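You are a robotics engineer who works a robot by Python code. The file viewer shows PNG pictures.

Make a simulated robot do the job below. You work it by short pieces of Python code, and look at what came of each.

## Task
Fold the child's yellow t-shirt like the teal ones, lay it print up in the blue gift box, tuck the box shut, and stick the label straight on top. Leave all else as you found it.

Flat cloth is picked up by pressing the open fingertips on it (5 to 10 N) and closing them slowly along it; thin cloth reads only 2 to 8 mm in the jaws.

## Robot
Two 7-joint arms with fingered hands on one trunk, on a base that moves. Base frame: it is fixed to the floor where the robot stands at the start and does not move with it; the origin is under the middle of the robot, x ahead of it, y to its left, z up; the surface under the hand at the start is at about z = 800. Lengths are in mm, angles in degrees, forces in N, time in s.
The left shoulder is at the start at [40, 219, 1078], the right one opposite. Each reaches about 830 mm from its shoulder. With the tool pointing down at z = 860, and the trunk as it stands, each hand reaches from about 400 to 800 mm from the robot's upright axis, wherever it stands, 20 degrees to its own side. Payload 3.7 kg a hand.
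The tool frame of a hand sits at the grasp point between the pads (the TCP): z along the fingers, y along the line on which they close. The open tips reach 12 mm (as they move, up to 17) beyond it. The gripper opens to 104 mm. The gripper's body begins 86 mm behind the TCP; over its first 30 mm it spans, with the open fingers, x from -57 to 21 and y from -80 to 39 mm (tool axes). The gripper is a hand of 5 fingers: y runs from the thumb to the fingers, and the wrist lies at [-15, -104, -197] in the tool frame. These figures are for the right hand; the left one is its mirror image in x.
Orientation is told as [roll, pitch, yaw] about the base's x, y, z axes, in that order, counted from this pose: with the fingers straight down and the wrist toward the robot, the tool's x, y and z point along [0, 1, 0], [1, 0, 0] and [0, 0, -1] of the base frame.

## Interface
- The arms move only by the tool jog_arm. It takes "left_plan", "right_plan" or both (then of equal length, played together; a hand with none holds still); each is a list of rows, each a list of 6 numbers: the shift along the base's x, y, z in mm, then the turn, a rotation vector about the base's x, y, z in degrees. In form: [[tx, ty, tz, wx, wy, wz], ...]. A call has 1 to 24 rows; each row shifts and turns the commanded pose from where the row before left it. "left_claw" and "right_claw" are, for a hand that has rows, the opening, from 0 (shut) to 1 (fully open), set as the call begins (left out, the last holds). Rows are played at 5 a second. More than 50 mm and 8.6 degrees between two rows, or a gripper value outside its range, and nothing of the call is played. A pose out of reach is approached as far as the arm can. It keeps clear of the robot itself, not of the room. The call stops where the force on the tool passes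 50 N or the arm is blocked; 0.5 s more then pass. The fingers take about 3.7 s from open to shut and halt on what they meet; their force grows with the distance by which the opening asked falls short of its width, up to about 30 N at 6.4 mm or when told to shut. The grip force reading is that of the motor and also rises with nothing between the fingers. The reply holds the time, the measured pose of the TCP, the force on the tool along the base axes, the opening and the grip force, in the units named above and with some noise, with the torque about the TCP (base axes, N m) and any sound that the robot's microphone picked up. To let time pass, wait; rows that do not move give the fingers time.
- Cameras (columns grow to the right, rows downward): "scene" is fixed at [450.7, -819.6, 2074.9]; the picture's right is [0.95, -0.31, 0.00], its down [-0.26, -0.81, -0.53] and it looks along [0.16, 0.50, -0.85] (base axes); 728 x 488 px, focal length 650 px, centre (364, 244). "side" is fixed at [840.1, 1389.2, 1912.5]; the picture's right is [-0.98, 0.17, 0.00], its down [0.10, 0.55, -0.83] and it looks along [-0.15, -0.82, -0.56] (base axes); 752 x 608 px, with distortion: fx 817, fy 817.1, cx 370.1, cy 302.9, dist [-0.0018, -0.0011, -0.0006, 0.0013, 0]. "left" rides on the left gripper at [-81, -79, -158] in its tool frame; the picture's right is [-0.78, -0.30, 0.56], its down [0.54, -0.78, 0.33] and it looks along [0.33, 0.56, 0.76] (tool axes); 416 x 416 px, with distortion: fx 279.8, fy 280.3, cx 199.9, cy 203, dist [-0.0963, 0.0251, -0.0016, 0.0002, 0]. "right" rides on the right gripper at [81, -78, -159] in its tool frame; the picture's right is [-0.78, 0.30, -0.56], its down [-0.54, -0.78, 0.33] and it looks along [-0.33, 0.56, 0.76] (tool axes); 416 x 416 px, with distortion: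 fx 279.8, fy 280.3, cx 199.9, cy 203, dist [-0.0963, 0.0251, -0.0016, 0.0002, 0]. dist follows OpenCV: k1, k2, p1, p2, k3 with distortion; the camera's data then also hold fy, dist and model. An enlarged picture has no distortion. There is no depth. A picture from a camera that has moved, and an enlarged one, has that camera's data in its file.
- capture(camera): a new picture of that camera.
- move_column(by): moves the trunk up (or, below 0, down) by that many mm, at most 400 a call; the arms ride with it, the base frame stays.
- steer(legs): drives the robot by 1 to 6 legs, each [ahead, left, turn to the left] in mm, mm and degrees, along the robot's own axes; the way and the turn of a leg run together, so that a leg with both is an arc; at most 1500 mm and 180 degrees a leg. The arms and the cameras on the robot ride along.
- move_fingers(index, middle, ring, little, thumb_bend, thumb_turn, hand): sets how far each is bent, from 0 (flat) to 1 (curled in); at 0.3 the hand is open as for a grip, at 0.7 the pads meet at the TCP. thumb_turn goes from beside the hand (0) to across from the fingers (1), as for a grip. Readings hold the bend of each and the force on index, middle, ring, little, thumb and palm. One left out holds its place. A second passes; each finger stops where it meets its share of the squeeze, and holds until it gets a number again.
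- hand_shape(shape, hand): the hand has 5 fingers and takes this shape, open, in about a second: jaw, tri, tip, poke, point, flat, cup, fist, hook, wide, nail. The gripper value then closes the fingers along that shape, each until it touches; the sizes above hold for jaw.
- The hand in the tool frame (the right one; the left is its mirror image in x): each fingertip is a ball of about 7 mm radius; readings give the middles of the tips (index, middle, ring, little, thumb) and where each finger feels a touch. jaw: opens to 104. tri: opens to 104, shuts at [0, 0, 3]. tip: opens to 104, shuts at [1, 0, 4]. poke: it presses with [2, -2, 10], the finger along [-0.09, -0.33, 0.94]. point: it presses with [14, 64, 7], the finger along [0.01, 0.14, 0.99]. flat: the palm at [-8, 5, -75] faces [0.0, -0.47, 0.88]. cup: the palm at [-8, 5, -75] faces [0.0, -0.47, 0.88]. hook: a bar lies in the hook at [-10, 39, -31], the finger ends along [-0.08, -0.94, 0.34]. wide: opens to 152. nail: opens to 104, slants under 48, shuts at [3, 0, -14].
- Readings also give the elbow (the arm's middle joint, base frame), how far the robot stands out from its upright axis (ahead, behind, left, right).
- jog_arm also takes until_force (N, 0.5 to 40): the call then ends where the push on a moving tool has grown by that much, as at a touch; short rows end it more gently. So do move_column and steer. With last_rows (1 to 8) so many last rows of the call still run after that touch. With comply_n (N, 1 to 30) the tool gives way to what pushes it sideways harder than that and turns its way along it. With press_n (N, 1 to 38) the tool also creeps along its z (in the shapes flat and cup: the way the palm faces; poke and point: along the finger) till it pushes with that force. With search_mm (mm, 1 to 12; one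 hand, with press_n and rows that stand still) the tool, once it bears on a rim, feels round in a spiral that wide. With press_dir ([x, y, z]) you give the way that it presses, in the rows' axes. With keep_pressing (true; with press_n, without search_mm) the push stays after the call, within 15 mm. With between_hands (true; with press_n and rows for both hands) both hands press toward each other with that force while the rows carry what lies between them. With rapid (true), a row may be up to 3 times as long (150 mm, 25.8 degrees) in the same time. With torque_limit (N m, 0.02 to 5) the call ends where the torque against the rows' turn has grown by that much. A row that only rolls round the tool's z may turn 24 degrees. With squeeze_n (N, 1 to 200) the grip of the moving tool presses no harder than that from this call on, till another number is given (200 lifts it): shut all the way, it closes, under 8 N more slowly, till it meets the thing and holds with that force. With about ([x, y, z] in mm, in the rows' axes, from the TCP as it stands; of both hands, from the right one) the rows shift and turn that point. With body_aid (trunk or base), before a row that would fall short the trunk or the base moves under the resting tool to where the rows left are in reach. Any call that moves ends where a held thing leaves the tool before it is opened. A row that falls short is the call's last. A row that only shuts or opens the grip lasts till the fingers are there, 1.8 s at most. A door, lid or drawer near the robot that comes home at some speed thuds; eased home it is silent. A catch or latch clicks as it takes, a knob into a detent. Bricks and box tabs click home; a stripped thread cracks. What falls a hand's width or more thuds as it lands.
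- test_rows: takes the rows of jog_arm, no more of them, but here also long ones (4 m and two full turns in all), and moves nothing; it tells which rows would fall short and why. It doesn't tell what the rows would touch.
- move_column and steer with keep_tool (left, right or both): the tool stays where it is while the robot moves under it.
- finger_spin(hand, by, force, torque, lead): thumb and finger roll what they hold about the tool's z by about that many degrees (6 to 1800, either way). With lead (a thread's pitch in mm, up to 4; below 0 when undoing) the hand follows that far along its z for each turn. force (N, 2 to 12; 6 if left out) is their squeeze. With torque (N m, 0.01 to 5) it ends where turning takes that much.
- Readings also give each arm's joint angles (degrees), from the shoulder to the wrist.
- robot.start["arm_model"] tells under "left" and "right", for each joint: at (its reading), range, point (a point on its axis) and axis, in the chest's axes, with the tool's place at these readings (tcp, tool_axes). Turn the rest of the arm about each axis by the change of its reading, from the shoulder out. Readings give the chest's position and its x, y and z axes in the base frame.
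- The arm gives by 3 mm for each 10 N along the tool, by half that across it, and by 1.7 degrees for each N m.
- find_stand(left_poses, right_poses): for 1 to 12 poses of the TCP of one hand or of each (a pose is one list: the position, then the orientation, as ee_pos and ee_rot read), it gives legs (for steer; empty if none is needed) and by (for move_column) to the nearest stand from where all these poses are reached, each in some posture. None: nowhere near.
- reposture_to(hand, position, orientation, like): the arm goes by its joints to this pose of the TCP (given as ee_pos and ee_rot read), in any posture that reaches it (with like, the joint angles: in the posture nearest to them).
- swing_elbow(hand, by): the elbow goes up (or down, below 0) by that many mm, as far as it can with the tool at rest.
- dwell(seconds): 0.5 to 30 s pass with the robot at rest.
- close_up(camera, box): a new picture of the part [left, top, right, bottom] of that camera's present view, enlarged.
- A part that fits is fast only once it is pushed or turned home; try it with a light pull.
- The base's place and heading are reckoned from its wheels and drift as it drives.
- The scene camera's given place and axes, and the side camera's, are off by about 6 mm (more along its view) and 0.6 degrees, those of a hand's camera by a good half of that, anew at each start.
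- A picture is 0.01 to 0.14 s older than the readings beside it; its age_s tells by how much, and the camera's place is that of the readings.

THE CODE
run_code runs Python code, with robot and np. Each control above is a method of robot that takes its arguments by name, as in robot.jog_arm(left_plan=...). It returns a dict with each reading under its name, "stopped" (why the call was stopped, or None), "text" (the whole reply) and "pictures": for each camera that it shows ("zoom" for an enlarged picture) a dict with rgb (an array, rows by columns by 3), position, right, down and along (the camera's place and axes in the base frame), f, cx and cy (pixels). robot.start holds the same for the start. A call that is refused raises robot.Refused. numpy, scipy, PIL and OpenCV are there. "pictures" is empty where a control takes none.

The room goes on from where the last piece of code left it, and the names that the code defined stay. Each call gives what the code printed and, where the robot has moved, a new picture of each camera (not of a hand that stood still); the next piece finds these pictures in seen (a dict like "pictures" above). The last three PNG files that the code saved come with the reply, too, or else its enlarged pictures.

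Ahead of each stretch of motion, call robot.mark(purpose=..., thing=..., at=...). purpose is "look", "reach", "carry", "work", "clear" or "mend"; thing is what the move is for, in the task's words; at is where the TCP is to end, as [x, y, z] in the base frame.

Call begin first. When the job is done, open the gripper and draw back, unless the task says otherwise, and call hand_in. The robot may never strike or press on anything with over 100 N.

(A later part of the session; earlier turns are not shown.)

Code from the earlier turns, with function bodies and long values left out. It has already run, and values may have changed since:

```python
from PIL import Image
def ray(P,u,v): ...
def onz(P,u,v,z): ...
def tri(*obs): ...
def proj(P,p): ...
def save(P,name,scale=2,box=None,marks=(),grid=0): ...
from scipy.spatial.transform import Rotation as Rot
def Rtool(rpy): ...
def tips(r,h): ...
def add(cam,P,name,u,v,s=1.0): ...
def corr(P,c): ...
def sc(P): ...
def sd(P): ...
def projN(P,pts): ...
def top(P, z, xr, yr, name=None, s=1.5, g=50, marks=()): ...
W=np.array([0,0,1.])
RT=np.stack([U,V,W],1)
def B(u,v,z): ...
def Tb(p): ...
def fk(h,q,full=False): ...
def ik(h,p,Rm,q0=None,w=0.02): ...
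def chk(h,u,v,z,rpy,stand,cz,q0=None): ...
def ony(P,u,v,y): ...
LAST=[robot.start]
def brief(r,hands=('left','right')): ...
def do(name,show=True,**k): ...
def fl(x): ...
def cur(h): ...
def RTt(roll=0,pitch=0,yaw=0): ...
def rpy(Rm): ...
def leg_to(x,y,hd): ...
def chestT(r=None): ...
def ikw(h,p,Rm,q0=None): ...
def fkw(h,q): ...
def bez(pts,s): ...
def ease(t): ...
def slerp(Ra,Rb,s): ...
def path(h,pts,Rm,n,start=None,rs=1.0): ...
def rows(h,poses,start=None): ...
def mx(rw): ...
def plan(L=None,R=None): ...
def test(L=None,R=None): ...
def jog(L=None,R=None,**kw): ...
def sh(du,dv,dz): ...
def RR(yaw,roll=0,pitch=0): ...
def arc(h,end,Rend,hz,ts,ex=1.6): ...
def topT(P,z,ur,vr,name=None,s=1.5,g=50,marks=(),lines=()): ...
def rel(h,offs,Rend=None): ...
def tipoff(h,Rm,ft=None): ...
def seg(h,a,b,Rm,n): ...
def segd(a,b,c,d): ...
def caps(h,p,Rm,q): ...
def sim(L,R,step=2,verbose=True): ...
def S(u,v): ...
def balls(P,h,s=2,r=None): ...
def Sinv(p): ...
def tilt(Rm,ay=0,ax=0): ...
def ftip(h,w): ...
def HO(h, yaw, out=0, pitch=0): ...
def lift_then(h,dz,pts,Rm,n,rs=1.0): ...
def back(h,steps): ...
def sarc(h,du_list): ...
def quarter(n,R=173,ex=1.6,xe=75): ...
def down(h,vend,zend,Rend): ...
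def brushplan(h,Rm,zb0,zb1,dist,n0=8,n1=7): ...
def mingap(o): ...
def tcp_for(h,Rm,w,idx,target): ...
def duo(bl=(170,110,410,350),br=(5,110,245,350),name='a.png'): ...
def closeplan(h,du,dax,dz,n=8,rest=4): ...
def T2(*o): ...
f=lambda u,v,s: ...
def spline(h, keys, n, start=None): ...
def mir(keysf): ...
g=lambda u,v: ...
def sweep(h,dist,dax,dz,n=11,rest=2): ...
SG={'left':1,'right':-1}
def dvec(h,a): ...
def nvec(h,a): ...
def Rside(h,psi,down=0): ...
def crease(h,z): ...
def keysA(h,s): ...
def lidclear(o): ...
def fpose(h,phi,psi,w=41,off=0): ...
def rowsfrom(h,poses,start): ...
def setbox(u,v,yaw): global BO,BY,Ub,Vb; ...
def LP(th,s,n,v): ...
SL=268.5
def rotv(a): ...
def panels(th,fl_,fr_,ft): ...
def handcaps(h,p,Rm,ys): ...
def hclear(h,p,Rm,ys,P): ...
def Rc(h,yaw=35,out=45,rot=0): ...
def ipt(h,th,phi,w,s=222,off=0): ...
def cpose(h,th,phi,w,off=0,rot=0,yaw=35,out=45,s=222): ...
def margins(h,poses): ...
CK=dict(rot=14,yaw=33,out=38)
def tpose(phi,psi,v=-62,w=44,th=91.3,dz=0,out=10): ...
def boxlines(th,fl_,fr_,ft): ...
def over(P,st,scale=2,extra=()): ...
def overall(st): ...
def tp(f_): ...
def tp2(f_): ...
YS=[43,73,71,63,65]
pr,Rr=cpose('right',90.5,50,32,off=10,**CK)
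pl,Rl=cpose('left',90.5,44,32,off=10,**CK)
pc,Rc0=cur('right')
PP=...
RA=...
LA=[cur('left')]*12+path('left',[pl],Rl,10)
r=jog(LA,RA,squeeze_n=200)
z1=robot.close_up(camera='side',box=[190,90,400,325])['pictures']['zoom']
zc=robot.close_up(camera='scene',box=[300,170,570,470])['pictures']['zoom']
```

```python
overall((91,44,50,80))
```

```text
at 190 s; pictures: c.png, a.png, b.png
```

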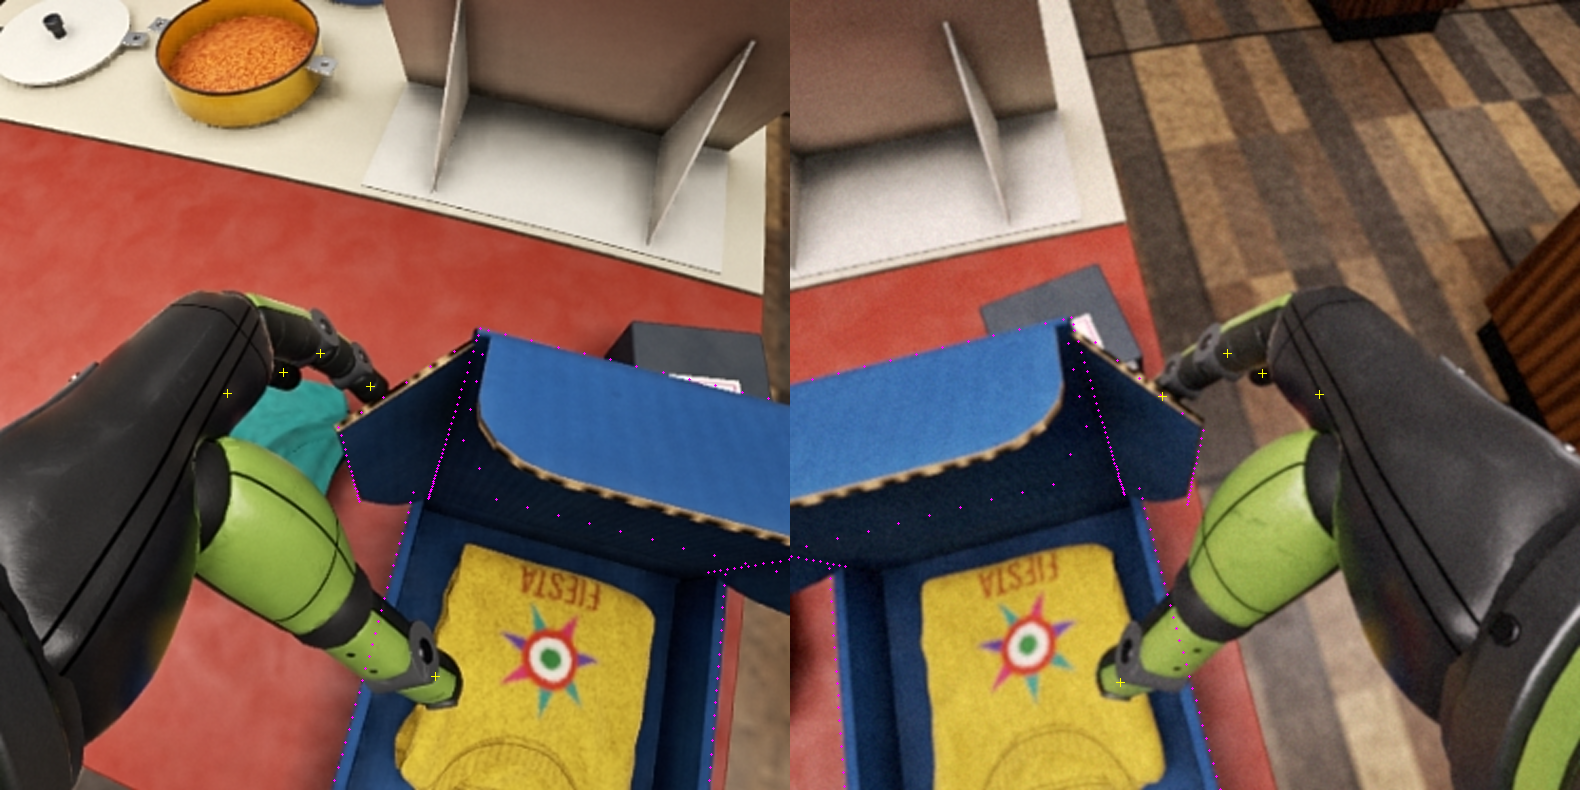

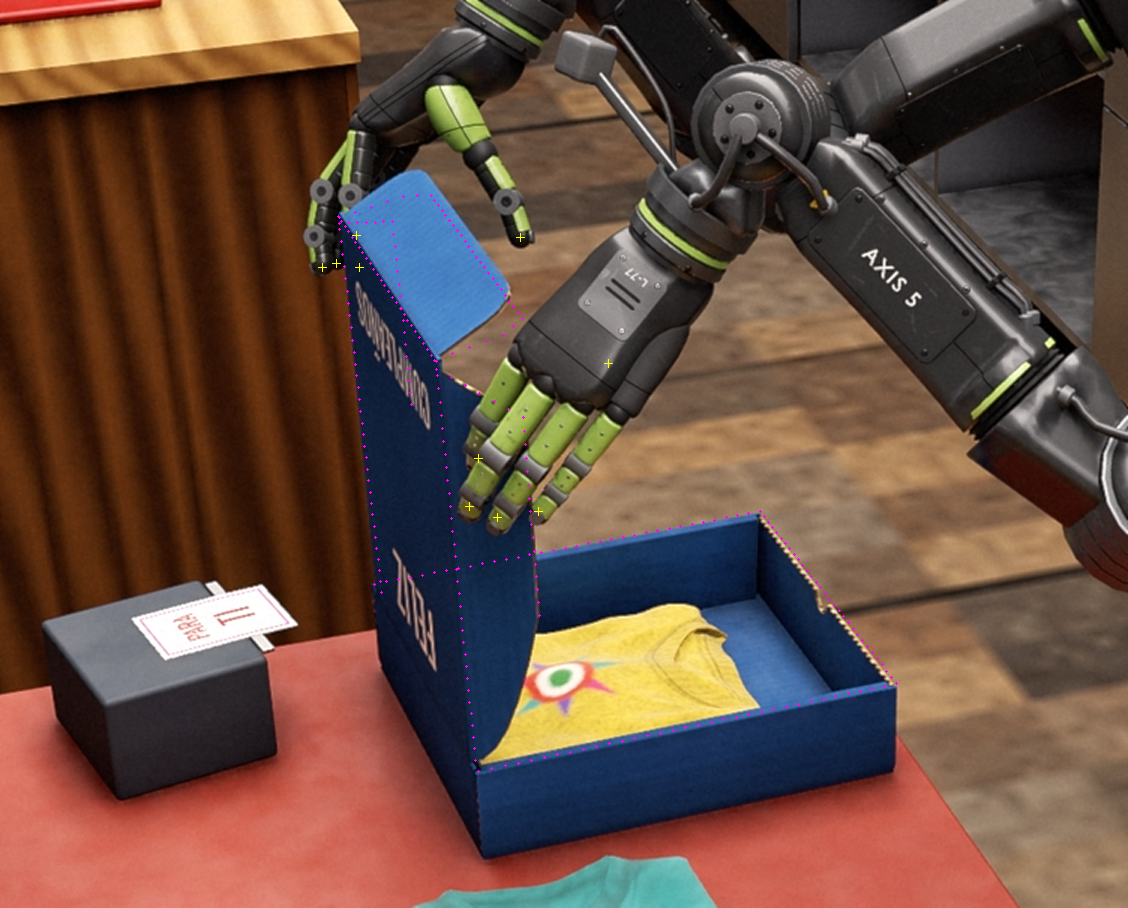

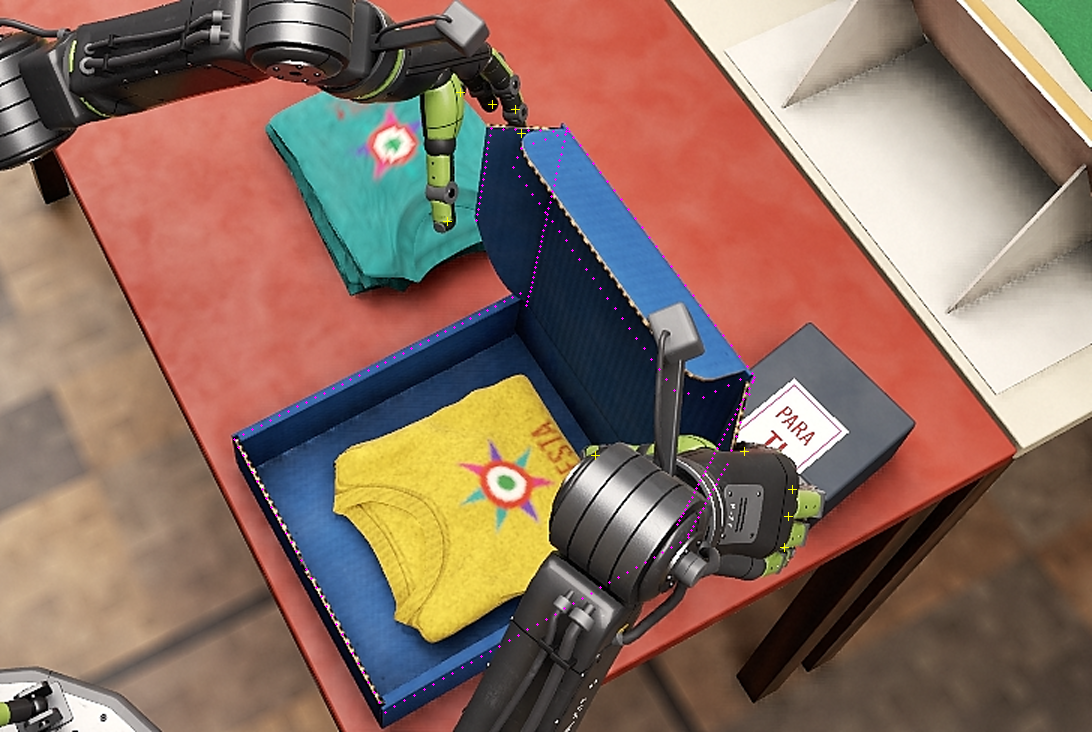

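```python
FT={h:np.array(LAST[0][h+'_fingertips']) for h in('left','right')}
def cpose(h,th,phi,w,off=0,rot=14,yaw=33,out=38,s=222):
    Rm=Rc(h,yaw,out,rot);return (ipt(h,th,phi,w,s,off)-Rm@FT[h][0],Rm)
def lidc(p,th):
    t=np.radians(th);d=p-BO;return np.array([d@(-np.cos(t)*Ub+np.sin(t)*W),d@(np.sin(t)*Ub+np.cos(t)*W),d@Vb])
for s_,yaw in ((222,33),(230,33),(230,28),(234,33)):
  for h in('left','right'):
    res=[]
    for th in (60,50,42,35,28,22,16):
        PP=panels(th,95,95,62);p,Rm=cpose(h,th,95,26,s=s_,yaw=yaw);T=lambda x:p+Rm@np.array(x,float)
        tt=FT[h][4];segs=((T(tt),T(tt*[1,0,0]+[0,-62,-45]),8.5),(T(tt*[1,0,0]+[0,-62,-45]),T([0,-45,-95]),16));d=[]
        for a,b,r_ in segs:
            dd=b-a;t=np.clip((PP-a)@dd/(dd@dd),0,1);d.append(round(float(np.linalg.norm(PP-a-t[:,None]*dd,axis=1).min()-r_-1.5)))
        res.append(d)
    p,Rm=cpose(h,16,95,26,s=s_,yaw=yaw)
    print(s_,yaw,h,res,'thumb at y=-8:',np.round(lidc(p+Rm@np.array([0,-8,3.]),16),1))
```

```text
222 33 left [[30, 23], [21, 19], [15, 20], [11, 25], [10, 31], [13, 36], [19, 39]] thumb at y=-8: [267.2 -31.4  94.7]
222 33 right [[30, 23], [21, 19], [16, 20], [12, 24], [11, 31], [14, 35], [19, 39]] thumb at y=-8: [ 265.7  -29.6 -100.5]
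230 33 left [[34, 29], [26, 26], [21, 28], [18, 32], [18, 38], [21, 43], [26, 46]] thumb at y=-8: [275.2 -31.4  94.7]
230 33 right [[34, 29], [26, 26], [21, 28], [18, 32], [19, 38], [22, 42], [26, 46]] thumb at y=-8: [ 273.7  -29.6 -100.5]
230 28 left [[36, 31], [29, 28], [24, 30], [22, 34], [22, 39], [25, 44], [29, 48]] thumb at y=-8: [277.  -31.5  98.8]
230 28 right [[36, 30], [28, 27], [24, 29], [21, 33], [22, 39], [25, 43], [29, 47]] thumb at y=-8: [ 275.1  -29.6 -104.4]
234 33 left [[35, 32], [28, 30], [23, 32], [21, 36], [22, 42], [25, 46], [29, 50]] thumb at y=-8: [279.2 -31.4  94.7]
234 33 right [[36, 32], [28, 30], [24, 32], [22, 36], [23, 41], [26, 46], [30, 49]] thumb at y=-8: [ 277.7  -29.6 -100.5]
at 190 s; pictures: none, as the robot has not moved
```

```python
P0={'left':44,'right':50}
def st1(h,t):
    # t 0..1: approach, fold the side flap, lid begins to come
    a=np.clip((t-0.15)/0.65,0,1);phi=P0[h]+(94-P0[h])*a
    off=10*(1-np.clip(t/0.15,0,1))-5.5*a
    th=90.5-20.5*np.clip((t-0.45)/0.55,0,1)**1.6
    return cpose(h,th,phi,32-6*a,off=off,s=222+3*min(1,t/0.15))
ts=[ease(i/18) for i in range(1,19)]
LA=[st1('left',t) for t in ts];RA=[st1('right',t) for t in ts]
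print({a:mx(b) for a,b in plan(LA,RA).items()})
robot.mark(purpose="work",thing="lid of the blue gift box",at=fl(cpose('right',16,95,26,s=225)[0]))
r=jog(LA,RA);CMD={'left':LA[-1],'right':RA[-1]}
def rep(th):
    r=LAST[0]
    for h in('left','right'): print(h,'idx',np.round(lidc(tips(r,h)[0],th),1),'thumb',np.round(lidc(tips(r,h)[4],th),1),r[h+'_fingertips'][0],r[h+'_fingertips'][4],'defl',np.round((cur(h)[0]-CMD[h][0])@RT,1))
def zooms():
    global z1,zc
    z1=robot.close_up(camera='side',box=[190,110,400,325])['pictures']['zoom']
    zc=robot.close_up(camera='scene',box=[290,230,560,480])['pictures']['zoom']
rep(70)
```

```text
{'left_plan': (np.float64(10.9), np.float64(0.2)), 'right_plan': (np.float64(10.8), np.float64(0.6))}
t 193.8 stopped None
  left T [  99.1 -616.5 1079.4] rpy [-30.   11.3  35.7] F [2.5 1.8 1.9] w 93.9 g 1.1 ff [3.0, 0.0, 0.0, 0.1, 0.0, 0.0] q [  63.   28.  -46.  114.   42. -106.  104.]
  right T [ 107.2 -814.8 1081.7] rpy [ 30.5  11.  -31.7] F [-2.  -2.   3.9] w 80.4 g 5.2 ff [3.7, 0.0, 0.0, 0.0, 6.5, 0.0] q [  52.   22.  -28.  113.   33. -111.   86.]
  > left joints allow a turn about the tool's z of: [250.0, -80.0]
  > right joints allow a turn about the tool's z of: [90.0, -240.0]
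left idx [226.5 -26.1 113.8] thumb [ 277.3 -108.5   64.8] [-6.1, 42.6, 3.7] [5.1, -65.2, -0.9] defl [-0.5  0.9  1.1]
right idx [ 227.8  -21.5 -113.1] thumb [270.8 -96.3 -72.7] [11.7, 41.3, 7.0] [-1.5, -52.9, 3.0] defl [-1.2 -0.7  2.1]
at 194 s; pictures: scene, right, left, side
```

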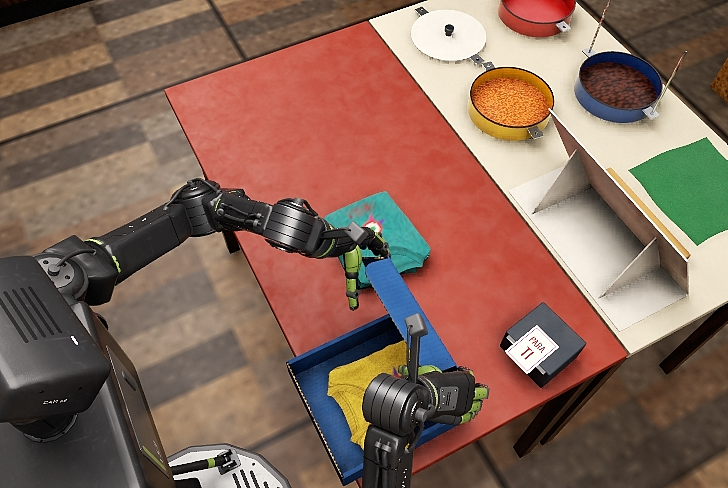

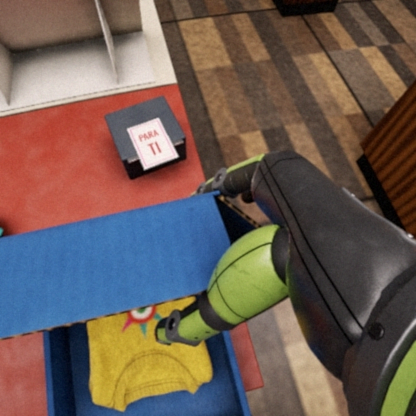

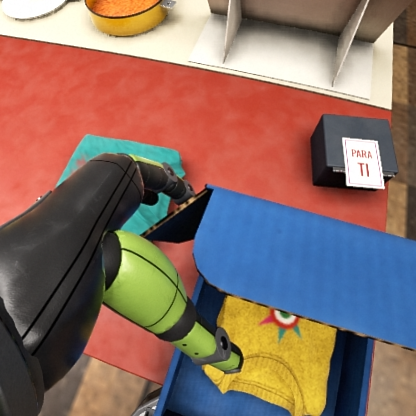

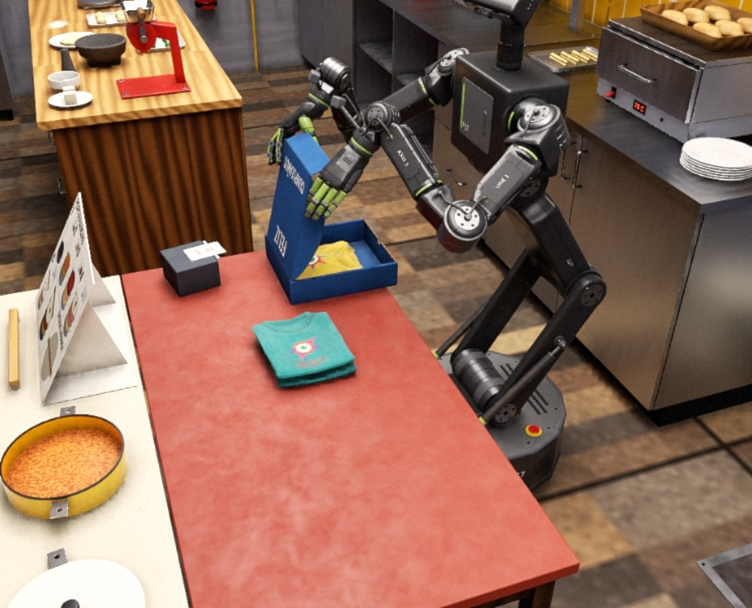

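```python
zooms();overall((70,94,94,63))
```

```text
at 194 s; pictures: c.png, a.png, b.png
```

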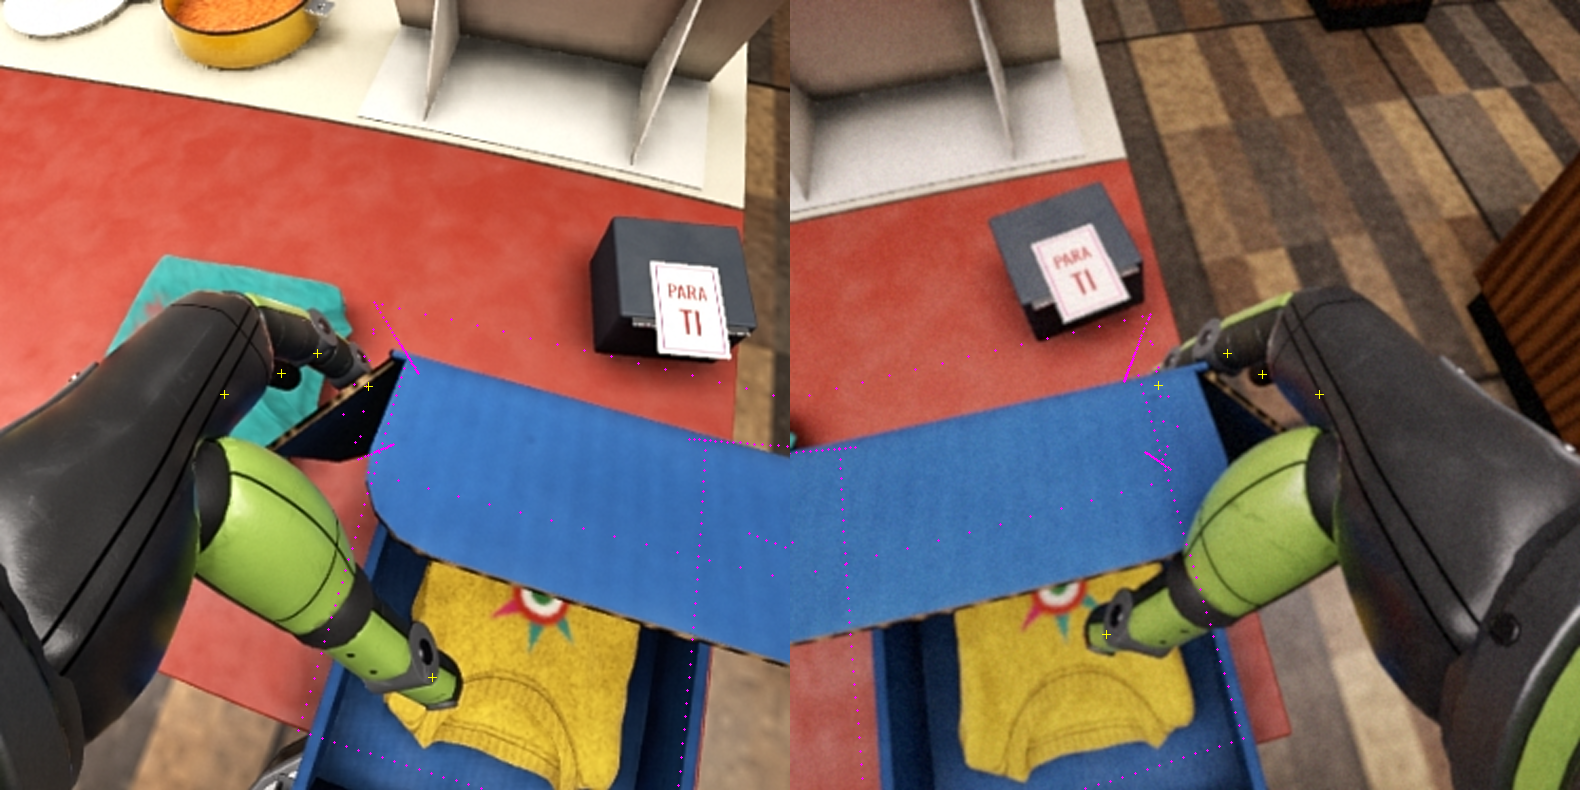

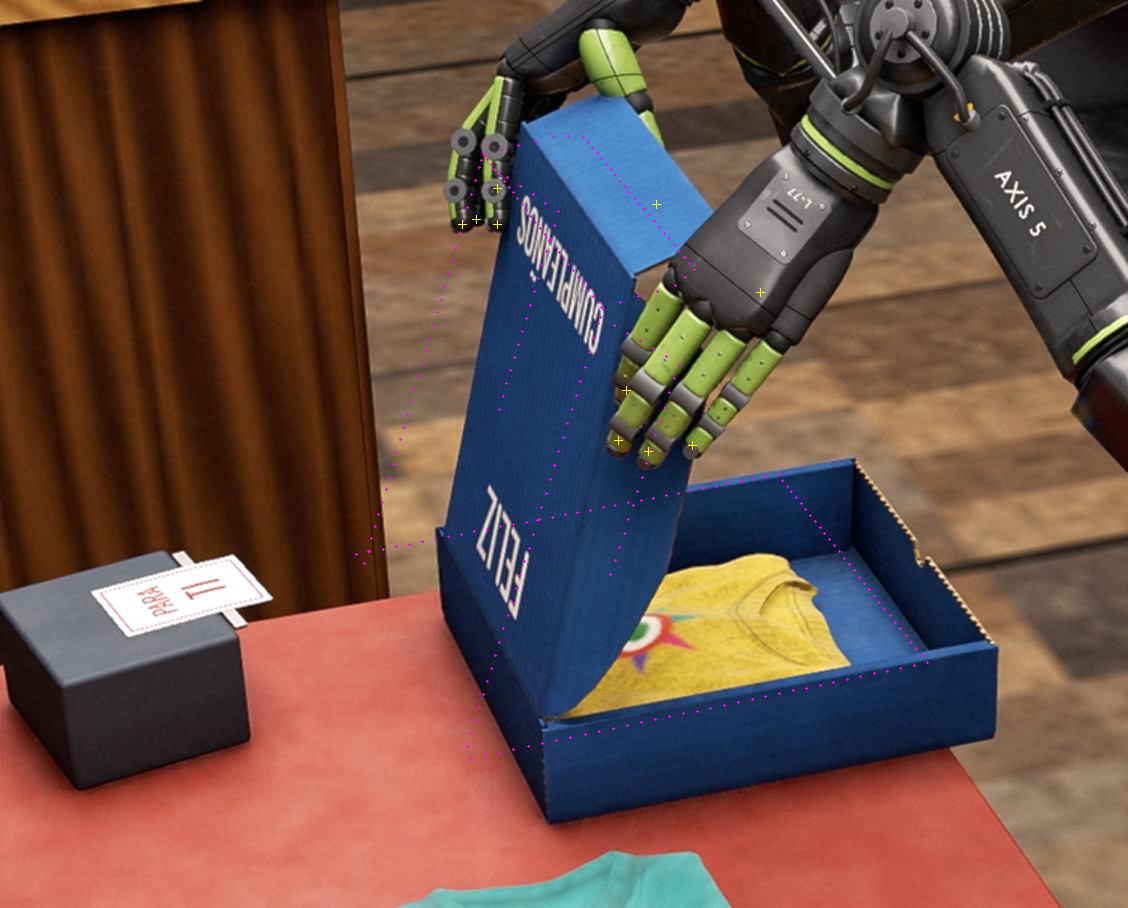

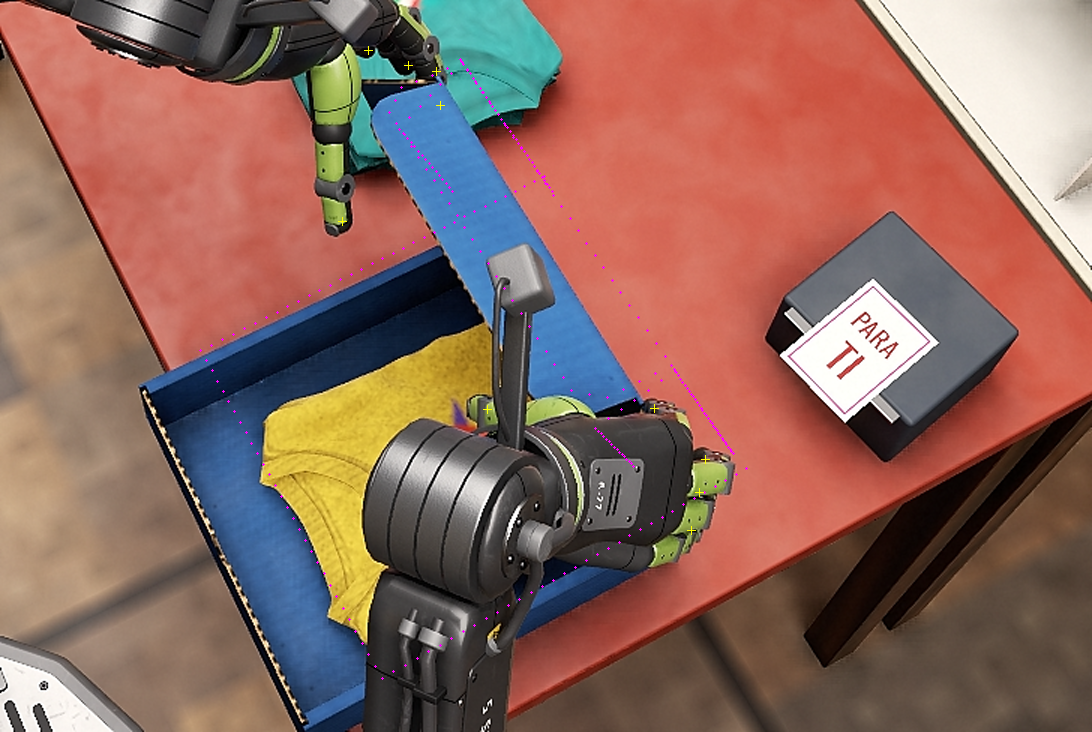

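```python
r=LAST[0];print(r['right_bend'],r.get('right_touch'),r.get('left_touch'),r['right_fingertips'])
za=robot.close_up(camera='side',box=[270,235,345,310])['pictures']['zoom']
save(za,'a.png',1.4,grid=50)
zb=robot.close_up(camera='scene',box=[350,260,440,350])['pictures']['zoom']
save(zb,'b.png',1.4,grid=50)
k=1.5
for nm,(a,b) in dict(frontL=((141,386),(997,645)),lidL=((440,80),(633,275))).items():
    print(nm,T2((sc(zc),a[0]/k,a[1]/k),(sd(z1),b[0]/k,b[1]/k)))
for nm,px,z in (('frontR',(853,459),867),('botB',(550,823),803),('botF',(995,737),803),('botBR',(445,620),803),('backL',(542,718),867),('backR',(438,529),867)):
    print(nm,Tb(onz(sd(z1),px[0]/k,px[1]/k,z)))
```

```text
[0.41, 0.22, 0.22, 0.23, 0.35, 0.99] [[7.2, 38.0, 7.1], None, None, None, [12.3, -33.8, -58.4]] [[-5.9, 38.4, 6.5], None, None, None, None] [[11.7, 41.3, 7.0], [-11.1, 73.1, 1.5], [-28.5, 71.0, -3.5], [-46.0, 63.1, -23.2], [-1.5, -52.9, 3.0]]
frontL (array([ -81.4, -598.2,  866.2]), [0.1, 0.1])
lidL (array([ 126.4, -612.6, 1129.7]), [0.2, 0.2])
frontR [ -78.9 -844.4  867. ]
botB [ 193.6 -598.2  803. ]
botF [ -80.9 -596.8  803. ]
botBR [ 195.  -842.5  803. ]
backL [ 191.6 -610.   867. ]
backR [ 194.3 -844.9  867. ]
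at 194 s; pictures: a.png, b.png
```

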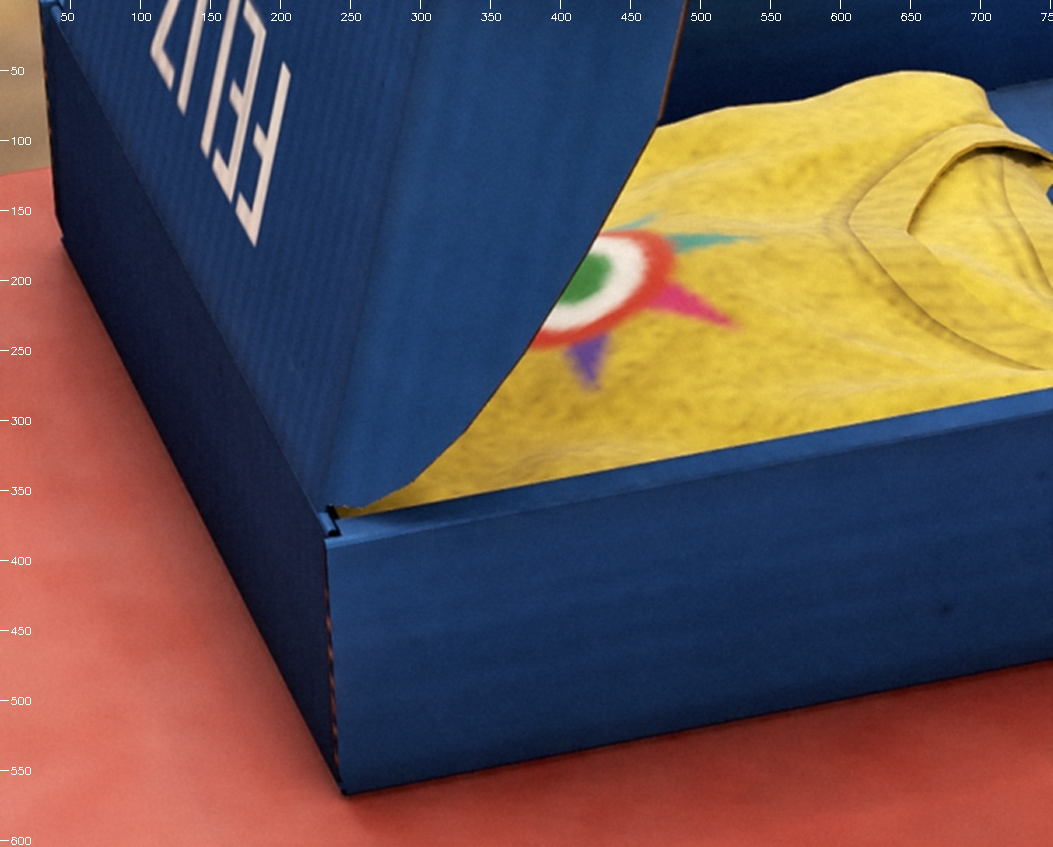

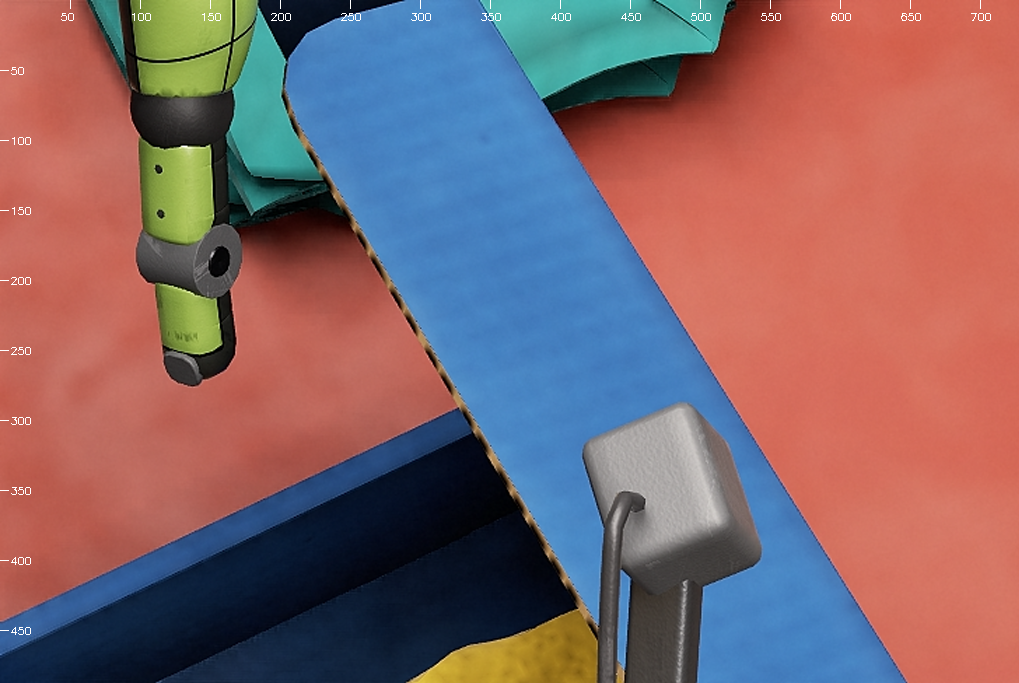

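```python
setbox(192.2,-722.3,0.2)
# lead-in outline of the left flap
a=np.radians(44);o_=LP(76,0,0,111.7);e1=LP(76,1,0,111.7)-o_;e2=LP(76,0,-np.sin(a),111.7+np.cos(a))-o_;nn=np.cross(e1,e2)
for px in ((330,505),(358,508),(412,481),(465,432),(530,345),(600,232),(658,126),(685,0)):
    o,d=ray(sd(za),px[0]/1.4,px[1]/1.4);p=o+d*((o_-o)@nn)/(d@nn);print(np.round([(p-o_)@e1,(p-o_)@e2],1),end=' ')
overall((76,42,46,63))
for h in('left','right'): print(h,np.round(lidc(tips(LAST[0],h)[0],76),1))
p,Rm=cur('right');print('thumb contact',np.round(lidc(p+Rm@np.array([12.3,-33.8,-58.4]),76),1))
```

```text
[1.2 1.3] [3.3 7.8] [14.7 18.7] [30.7 28.3] [55.9 38.5] [86.8 48.4] [114.6  55.9] [143.4  55.6] left [211.1  -3.7 124.6]
right [ 211.2    7.6 -102.1]
thumb contact [296.1 -44.1 -96.6]
at 194 s; pictures: c.png, a.png, b.png
```

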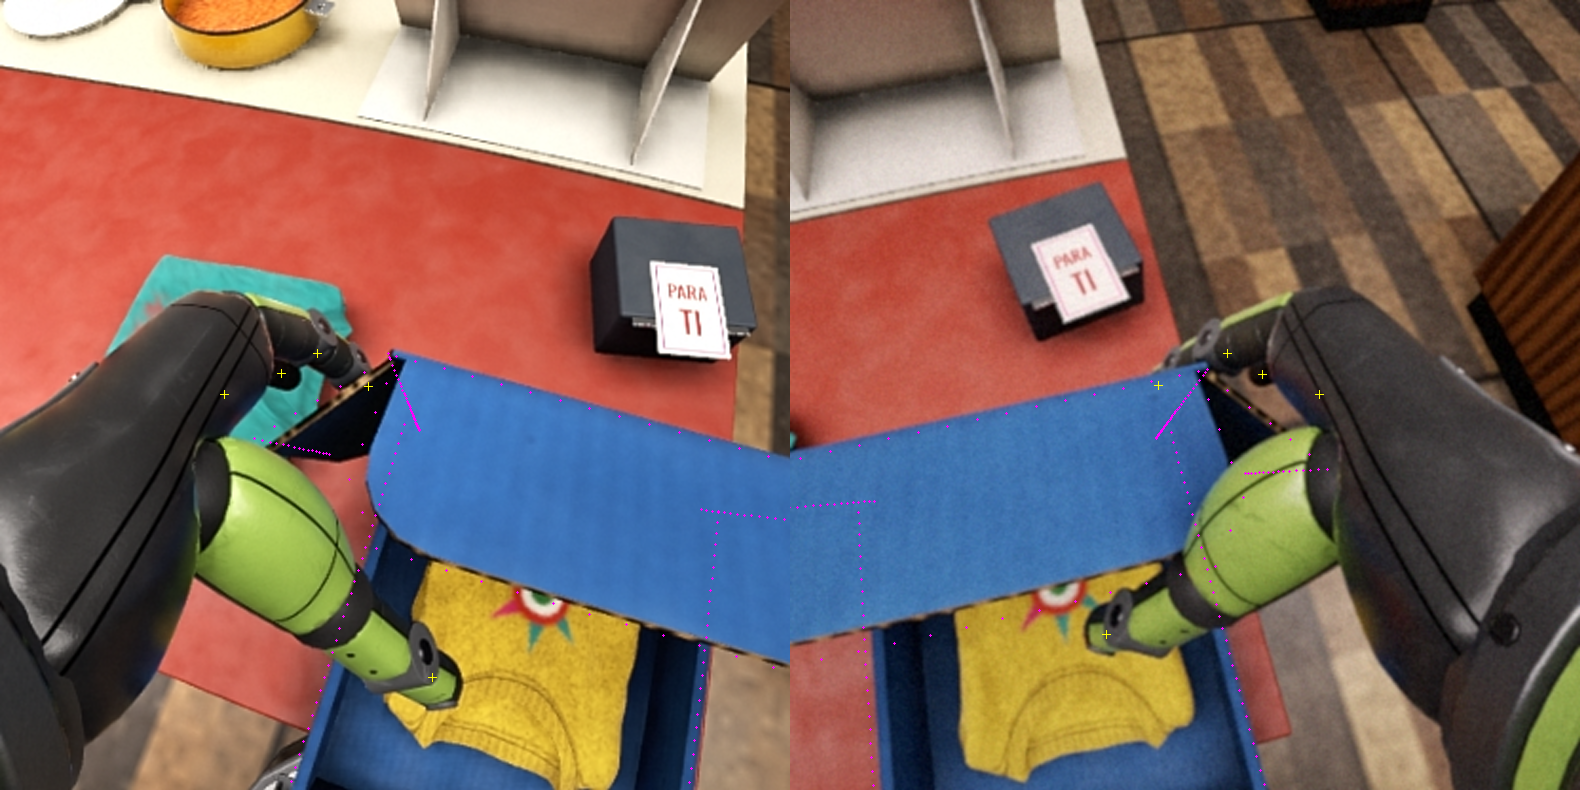

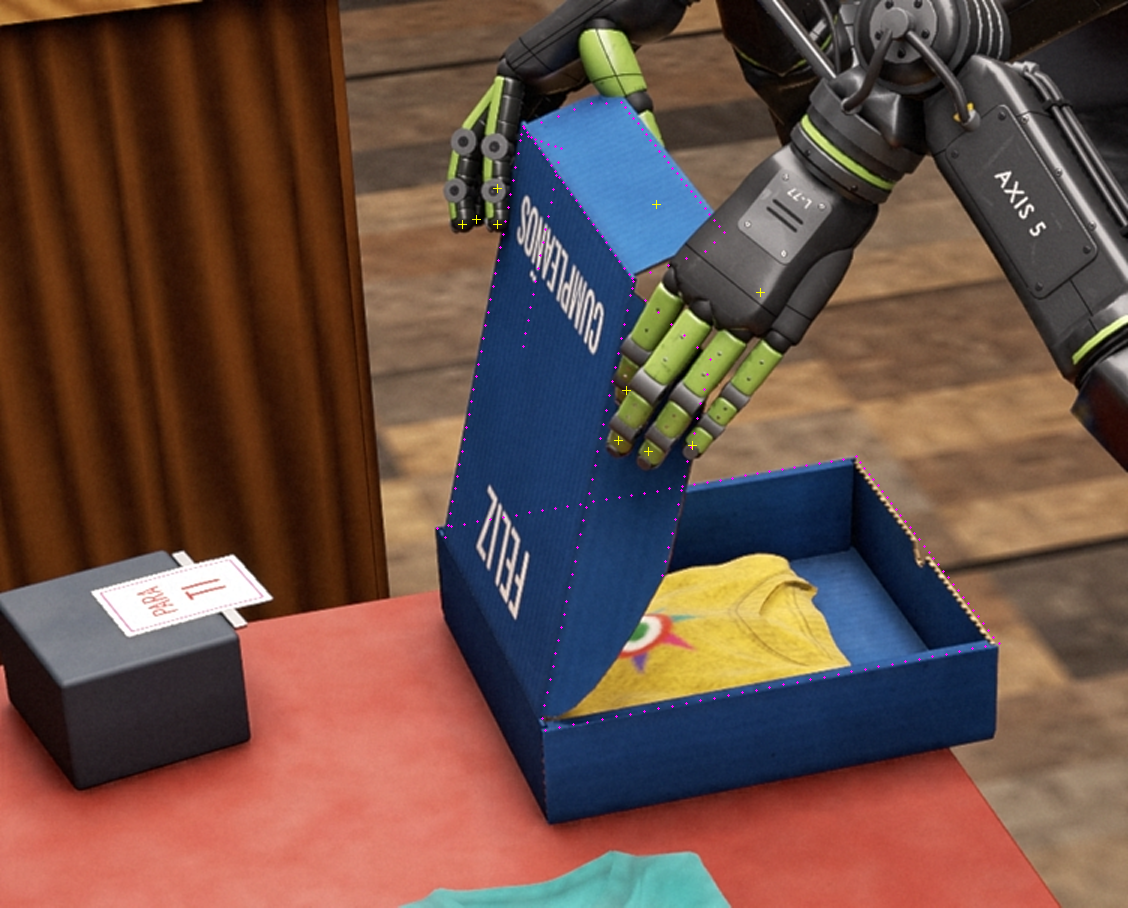

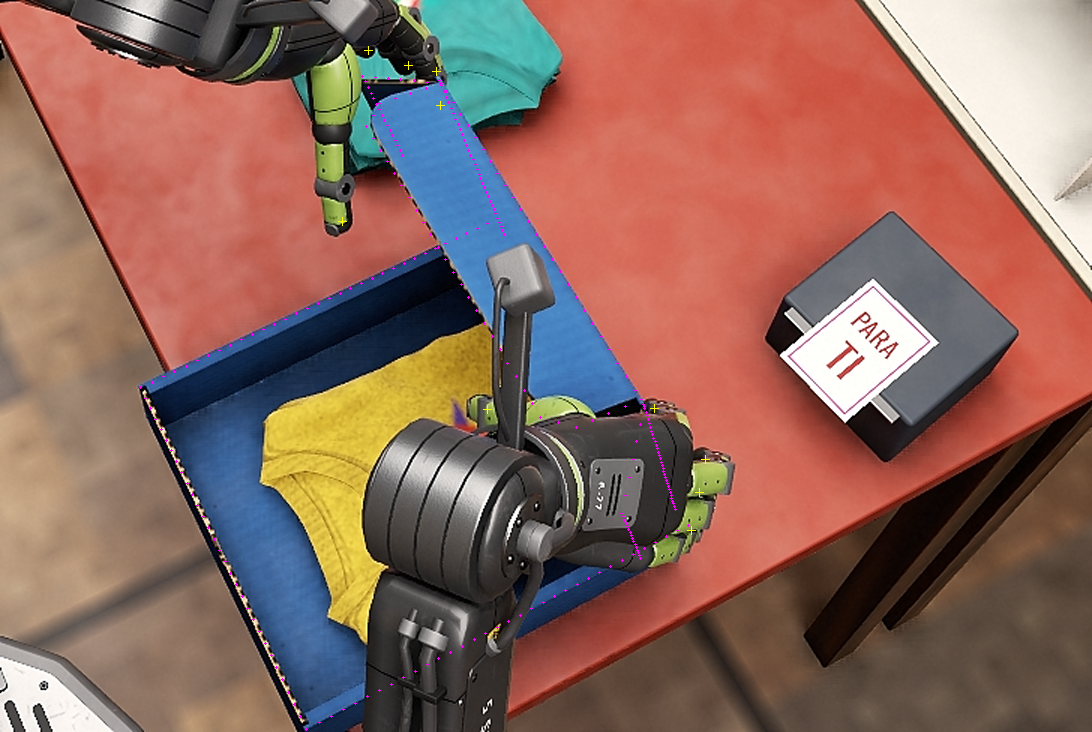

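```python
FT['right'][0]=[8.2,39.5,7.0];FT['right'][4]=[-8,-65,-2]
def panels(th,fl_,fr_,ft):
    P=[]
    for s in np.arange(0,270,6):
        for v in np.arange(-112,113,6): P.append(LP(th,s,0,v))
    for sg,a in((1,fl_),(-1,fr_)):
        a=np.radians(a)
        for w in np.arange(0,55,4.5):
            for s in np.arange(np.interp(w,[0,8,19,28,38,48,55],[0,3,15,31,56,87,115]),264-20*w/54,4): P.append(LP(th,s,-w*np.sin(a),sg*(111.7+w*np.cos(a))))
    a=np.radians(ft)
    for w in np.arange(0,58,4.75):
        for v in np.linspace(-1,1,55)*(109 if w<45 else 109-(w-45)): P.append(LP(th,SL+w*np.cos(a),-w*np.sin(a),v))
    return np.array(P)
def gp(h,th,s,n,av,yaw,out,rot):
    Rm=Rc(h,yaw,out,rot);return (LP(th,s,n,SG[h]*av)-Rm@FT[h][0],Rm)
def idxpath(h,pts,Rend,n,rs0=0.0):
    # the index tip runs on a bezier curve while the hand turns about it
    p0,Ra=cur(h);t0=p0+Ra@FT[h][0];S=np.linspace(0,1,200);C=np.array([bez([t0]+list(pts),s) for s in S]);L=np.r_[0,np.cumsum(np.linalg.norm(np.diff(C,axis=0),axis=1))+1e-9*np.arange(1,200)];o=[]
    for i in range(1,n+1):
        e=ease(min(1,i/n/0.75));Rm=slerp(Ra,Rend,ease(np.clip((i/n-rs0)/(1-rs0),0,1)));o.append((bez([t0]+list(pts),np.interp(e*L[-1],L,S))-Rm@FT[h][0],Rm))
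    return o
PA={}
for h in('left','right'):
    PA[h]=idxpath(h,[LP(80,211,6,SG[h]*150),LP(84,208,-9,SG[h]*176)],Rc(h,0,8,-60),18,rs0=0.08)
    for th in (76,82,88):
        PP=panels(th,42,46,63);print(h,th,[hclear(h,p,Rm,YS,PP) for p,Rm in PA[h][::2]])
o=sim(PA['left'],PA['right'],step=3)
t=test(PA['left'],PA['right'])
```

```text
left 76 [(-1.8, 'f0'), (5.3, 'f0'), (15.3, 'f0'), (26.3, 'f0'), (32.2, 'palm'), (32.3, 't1'), (25.7, 't1'), (23.5, 't1'), (23.1, 'p0')]
left 82 [(-9.2, 'f0'), (-8.7, 'f0'), (-0.6, 'f0'), (10.1, 'f0'), (20.1, 'p0'), (21.6, 'p0'), (22.5, 'p0'), (20.5, 'p0'), (19.1, 'p0')]
left 88 [(-5.5, 'p0'), (-6.7, 'f0'), (-8.3, 'f0'), (-5.6, 'f0'), (4.3, 'f0'), (12.2, 'f0'), (17.4, 'f0'), (17.4, 'f0'), (16.8, 'f0')]
right 76 [(-2.9, 'f0'), (2.0, 'f0'), (13.6, 'f0'), (26.4, 'f0'), (36.4, 'palm'), (28.1, 't1'), (25.1, 't1'), (25.4, 't1'), (27.4, 't1')]
right 82 [(-7.8, 'f0'), (-7.4, 'f0'), (-1.5, 'f0'), (11.1, 'f0'), (23.2, 'f0'), (28.2, 'p0'), (29.7, 'p0'), (27.0, 'p0'), (24.8, 'p0')]
right 88 [(-7.0, 'p0'), (-9.6, 'p0'), (-8.1, 'f0'), (-3.9, 'f0'), (7.8, 'f0'), (17.4, 'f0'), (23.5, 'f0'), (23.3, 'f0'), (22.3, 'f0')]
2  l [ 104. -609. 1078.] e0 m20 r [ 110. -826. 1080.] e0 m18 gap 126 ('cam', 'cam')
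5  l [ 112. -594. 1070.] e0 m25 r [ 115. -847. 1073.] e0 m24 gap 126 ('cam', 'cam')
8  l [ 120. -574. 1059.] e0 m20 r [ 121. -872. 1062.] e0 m18 gap 136 ('cam', 'cam')
11  l [ 126. -554. 1048.] e0 m18 r [ 127. -894. 1051.] e0 m17 gap 161 ('cam', 'cam')
14  l [ 133. -544. 1040.] e0 m21 r [ 133. -904. 1044.] e0 m20 gap 185 ('cam', 'cam')
17  l [ 137. -540. 1037.] e0 m25 r [ 137. -908. 1042.] e0 m24 gap 202 ('cam', 'cam')
{'left_plan': (np.float64(8.5), np.float64(6.1)), 'right_plan': (np.float64(9.4), np.float64(6.0))}
every row is in reach
left fingertips at the last pose, as now bent (base frame): [[697.0, -221.0, 1072.0], [710.0, -202.0, 1098.0], [703.0, -186.0, 1098.0], [681.0, -168.0, 1099.0], [639.0, -220.0, 980.0]]
right fingertips at the last pose, as now bent (base frame): [[758.0, -566.0, 1072.0], [775.0, -586.0, 1101.0], [775.0, -604.0, 1100.0], [760.0, -627.0, 1102.0], [710.0, -586.0, 991.0]]
at 194 s; pictures: scene, side
```

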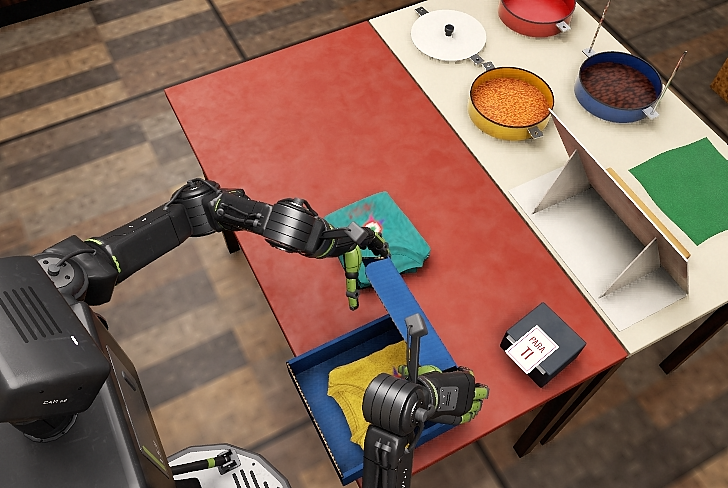

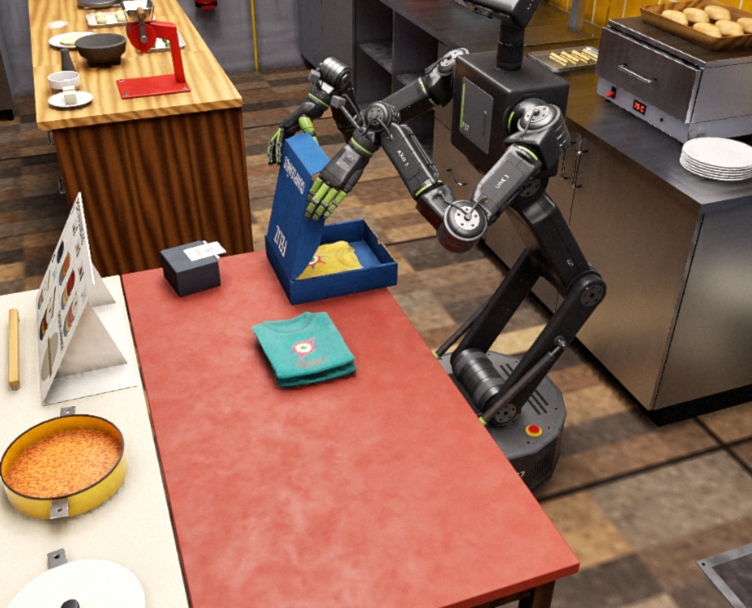

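```python
robot.mark(purpose="mend",thing="side flaps of the blue gift box",at=fl(PA['right'][-1][0]))
r=jog(PA['left'],PA['right']);CMD={h:PA[h][-1] for h in PA}
print(r['left_fingertips'],r['right_fingertips'])
```

```text
t 195.4 stopped stopped in row 6 (right hand): the held thing left the tool; the commanded pose is now the measured one
  left T [ 109.  -600.1 1072.1] rpy [-29.8   0.1  32.5] F [-0.7  0.3  0.2] w 94.5 g 0.0 ff [0.1, 0.0, 0.0, 0.1, 0.1, 0.0] q [  61.   32.  -49.  118.   33. -100.   99.]
  right T [ 114.  -840.1 1072.3] rpy [ 29.3   0.2 -29.3] F [0.1 0.2 0.1] w 91.5 g 0.5 ff [0.4, 0.0, 0.0, 0.0, 0.1, 0.0] q [  50.   30.  -32.  118.   30. -102.   83.]
  > left joints allow a turn about the tool's z of: [250.0, -80.0]
  > right joints allow a turn about the tool's z of: [90.0, -240.0]
  > stopped in row 6 (right hand): the held thing left the tool; the commanded pose is now the measured one
[[-6.1, 43.3, 3.9], [11.2, 72.9, 2.5], [28.3, 70.7, -3.9], [46.2, 63.1, -22.6], [5.1, -65.2, -0.9]] [[9.2, 38.6, 6.8], [-11.1, 73.1, 1.5], [-28.5, 71.0, -3.5], [-46.0, 63.1, -23.2], [-1.5, -67.0, -1.3]]
at 195 s; pictures: scene, right, left, side
```

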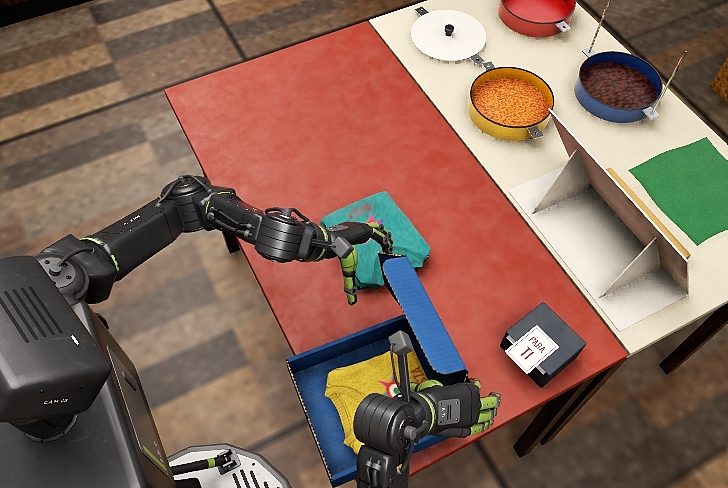

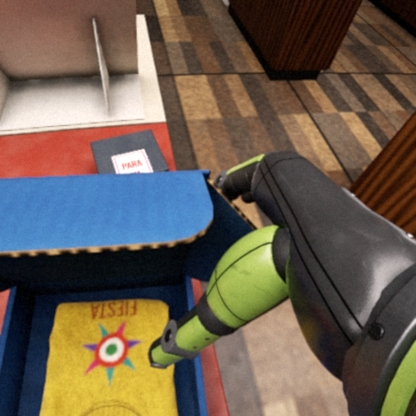

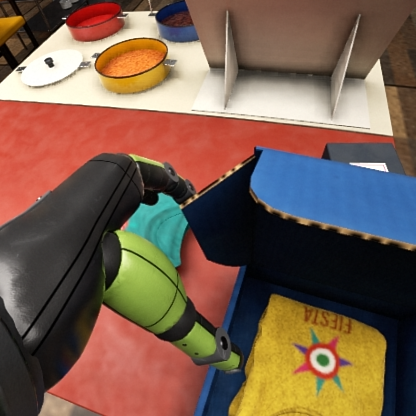

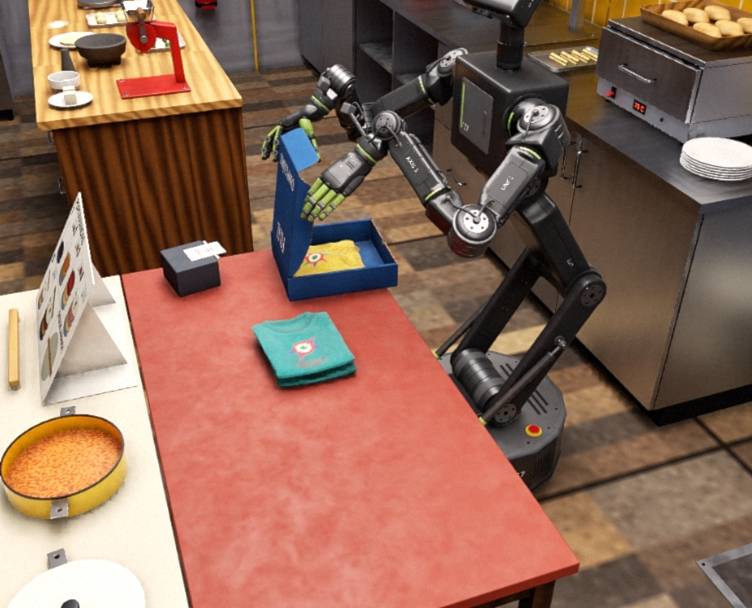

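```python
zooms();overall((85,44,48,63))
```

```text
at 195 s; pictures: c.png, a.png, b.png
```

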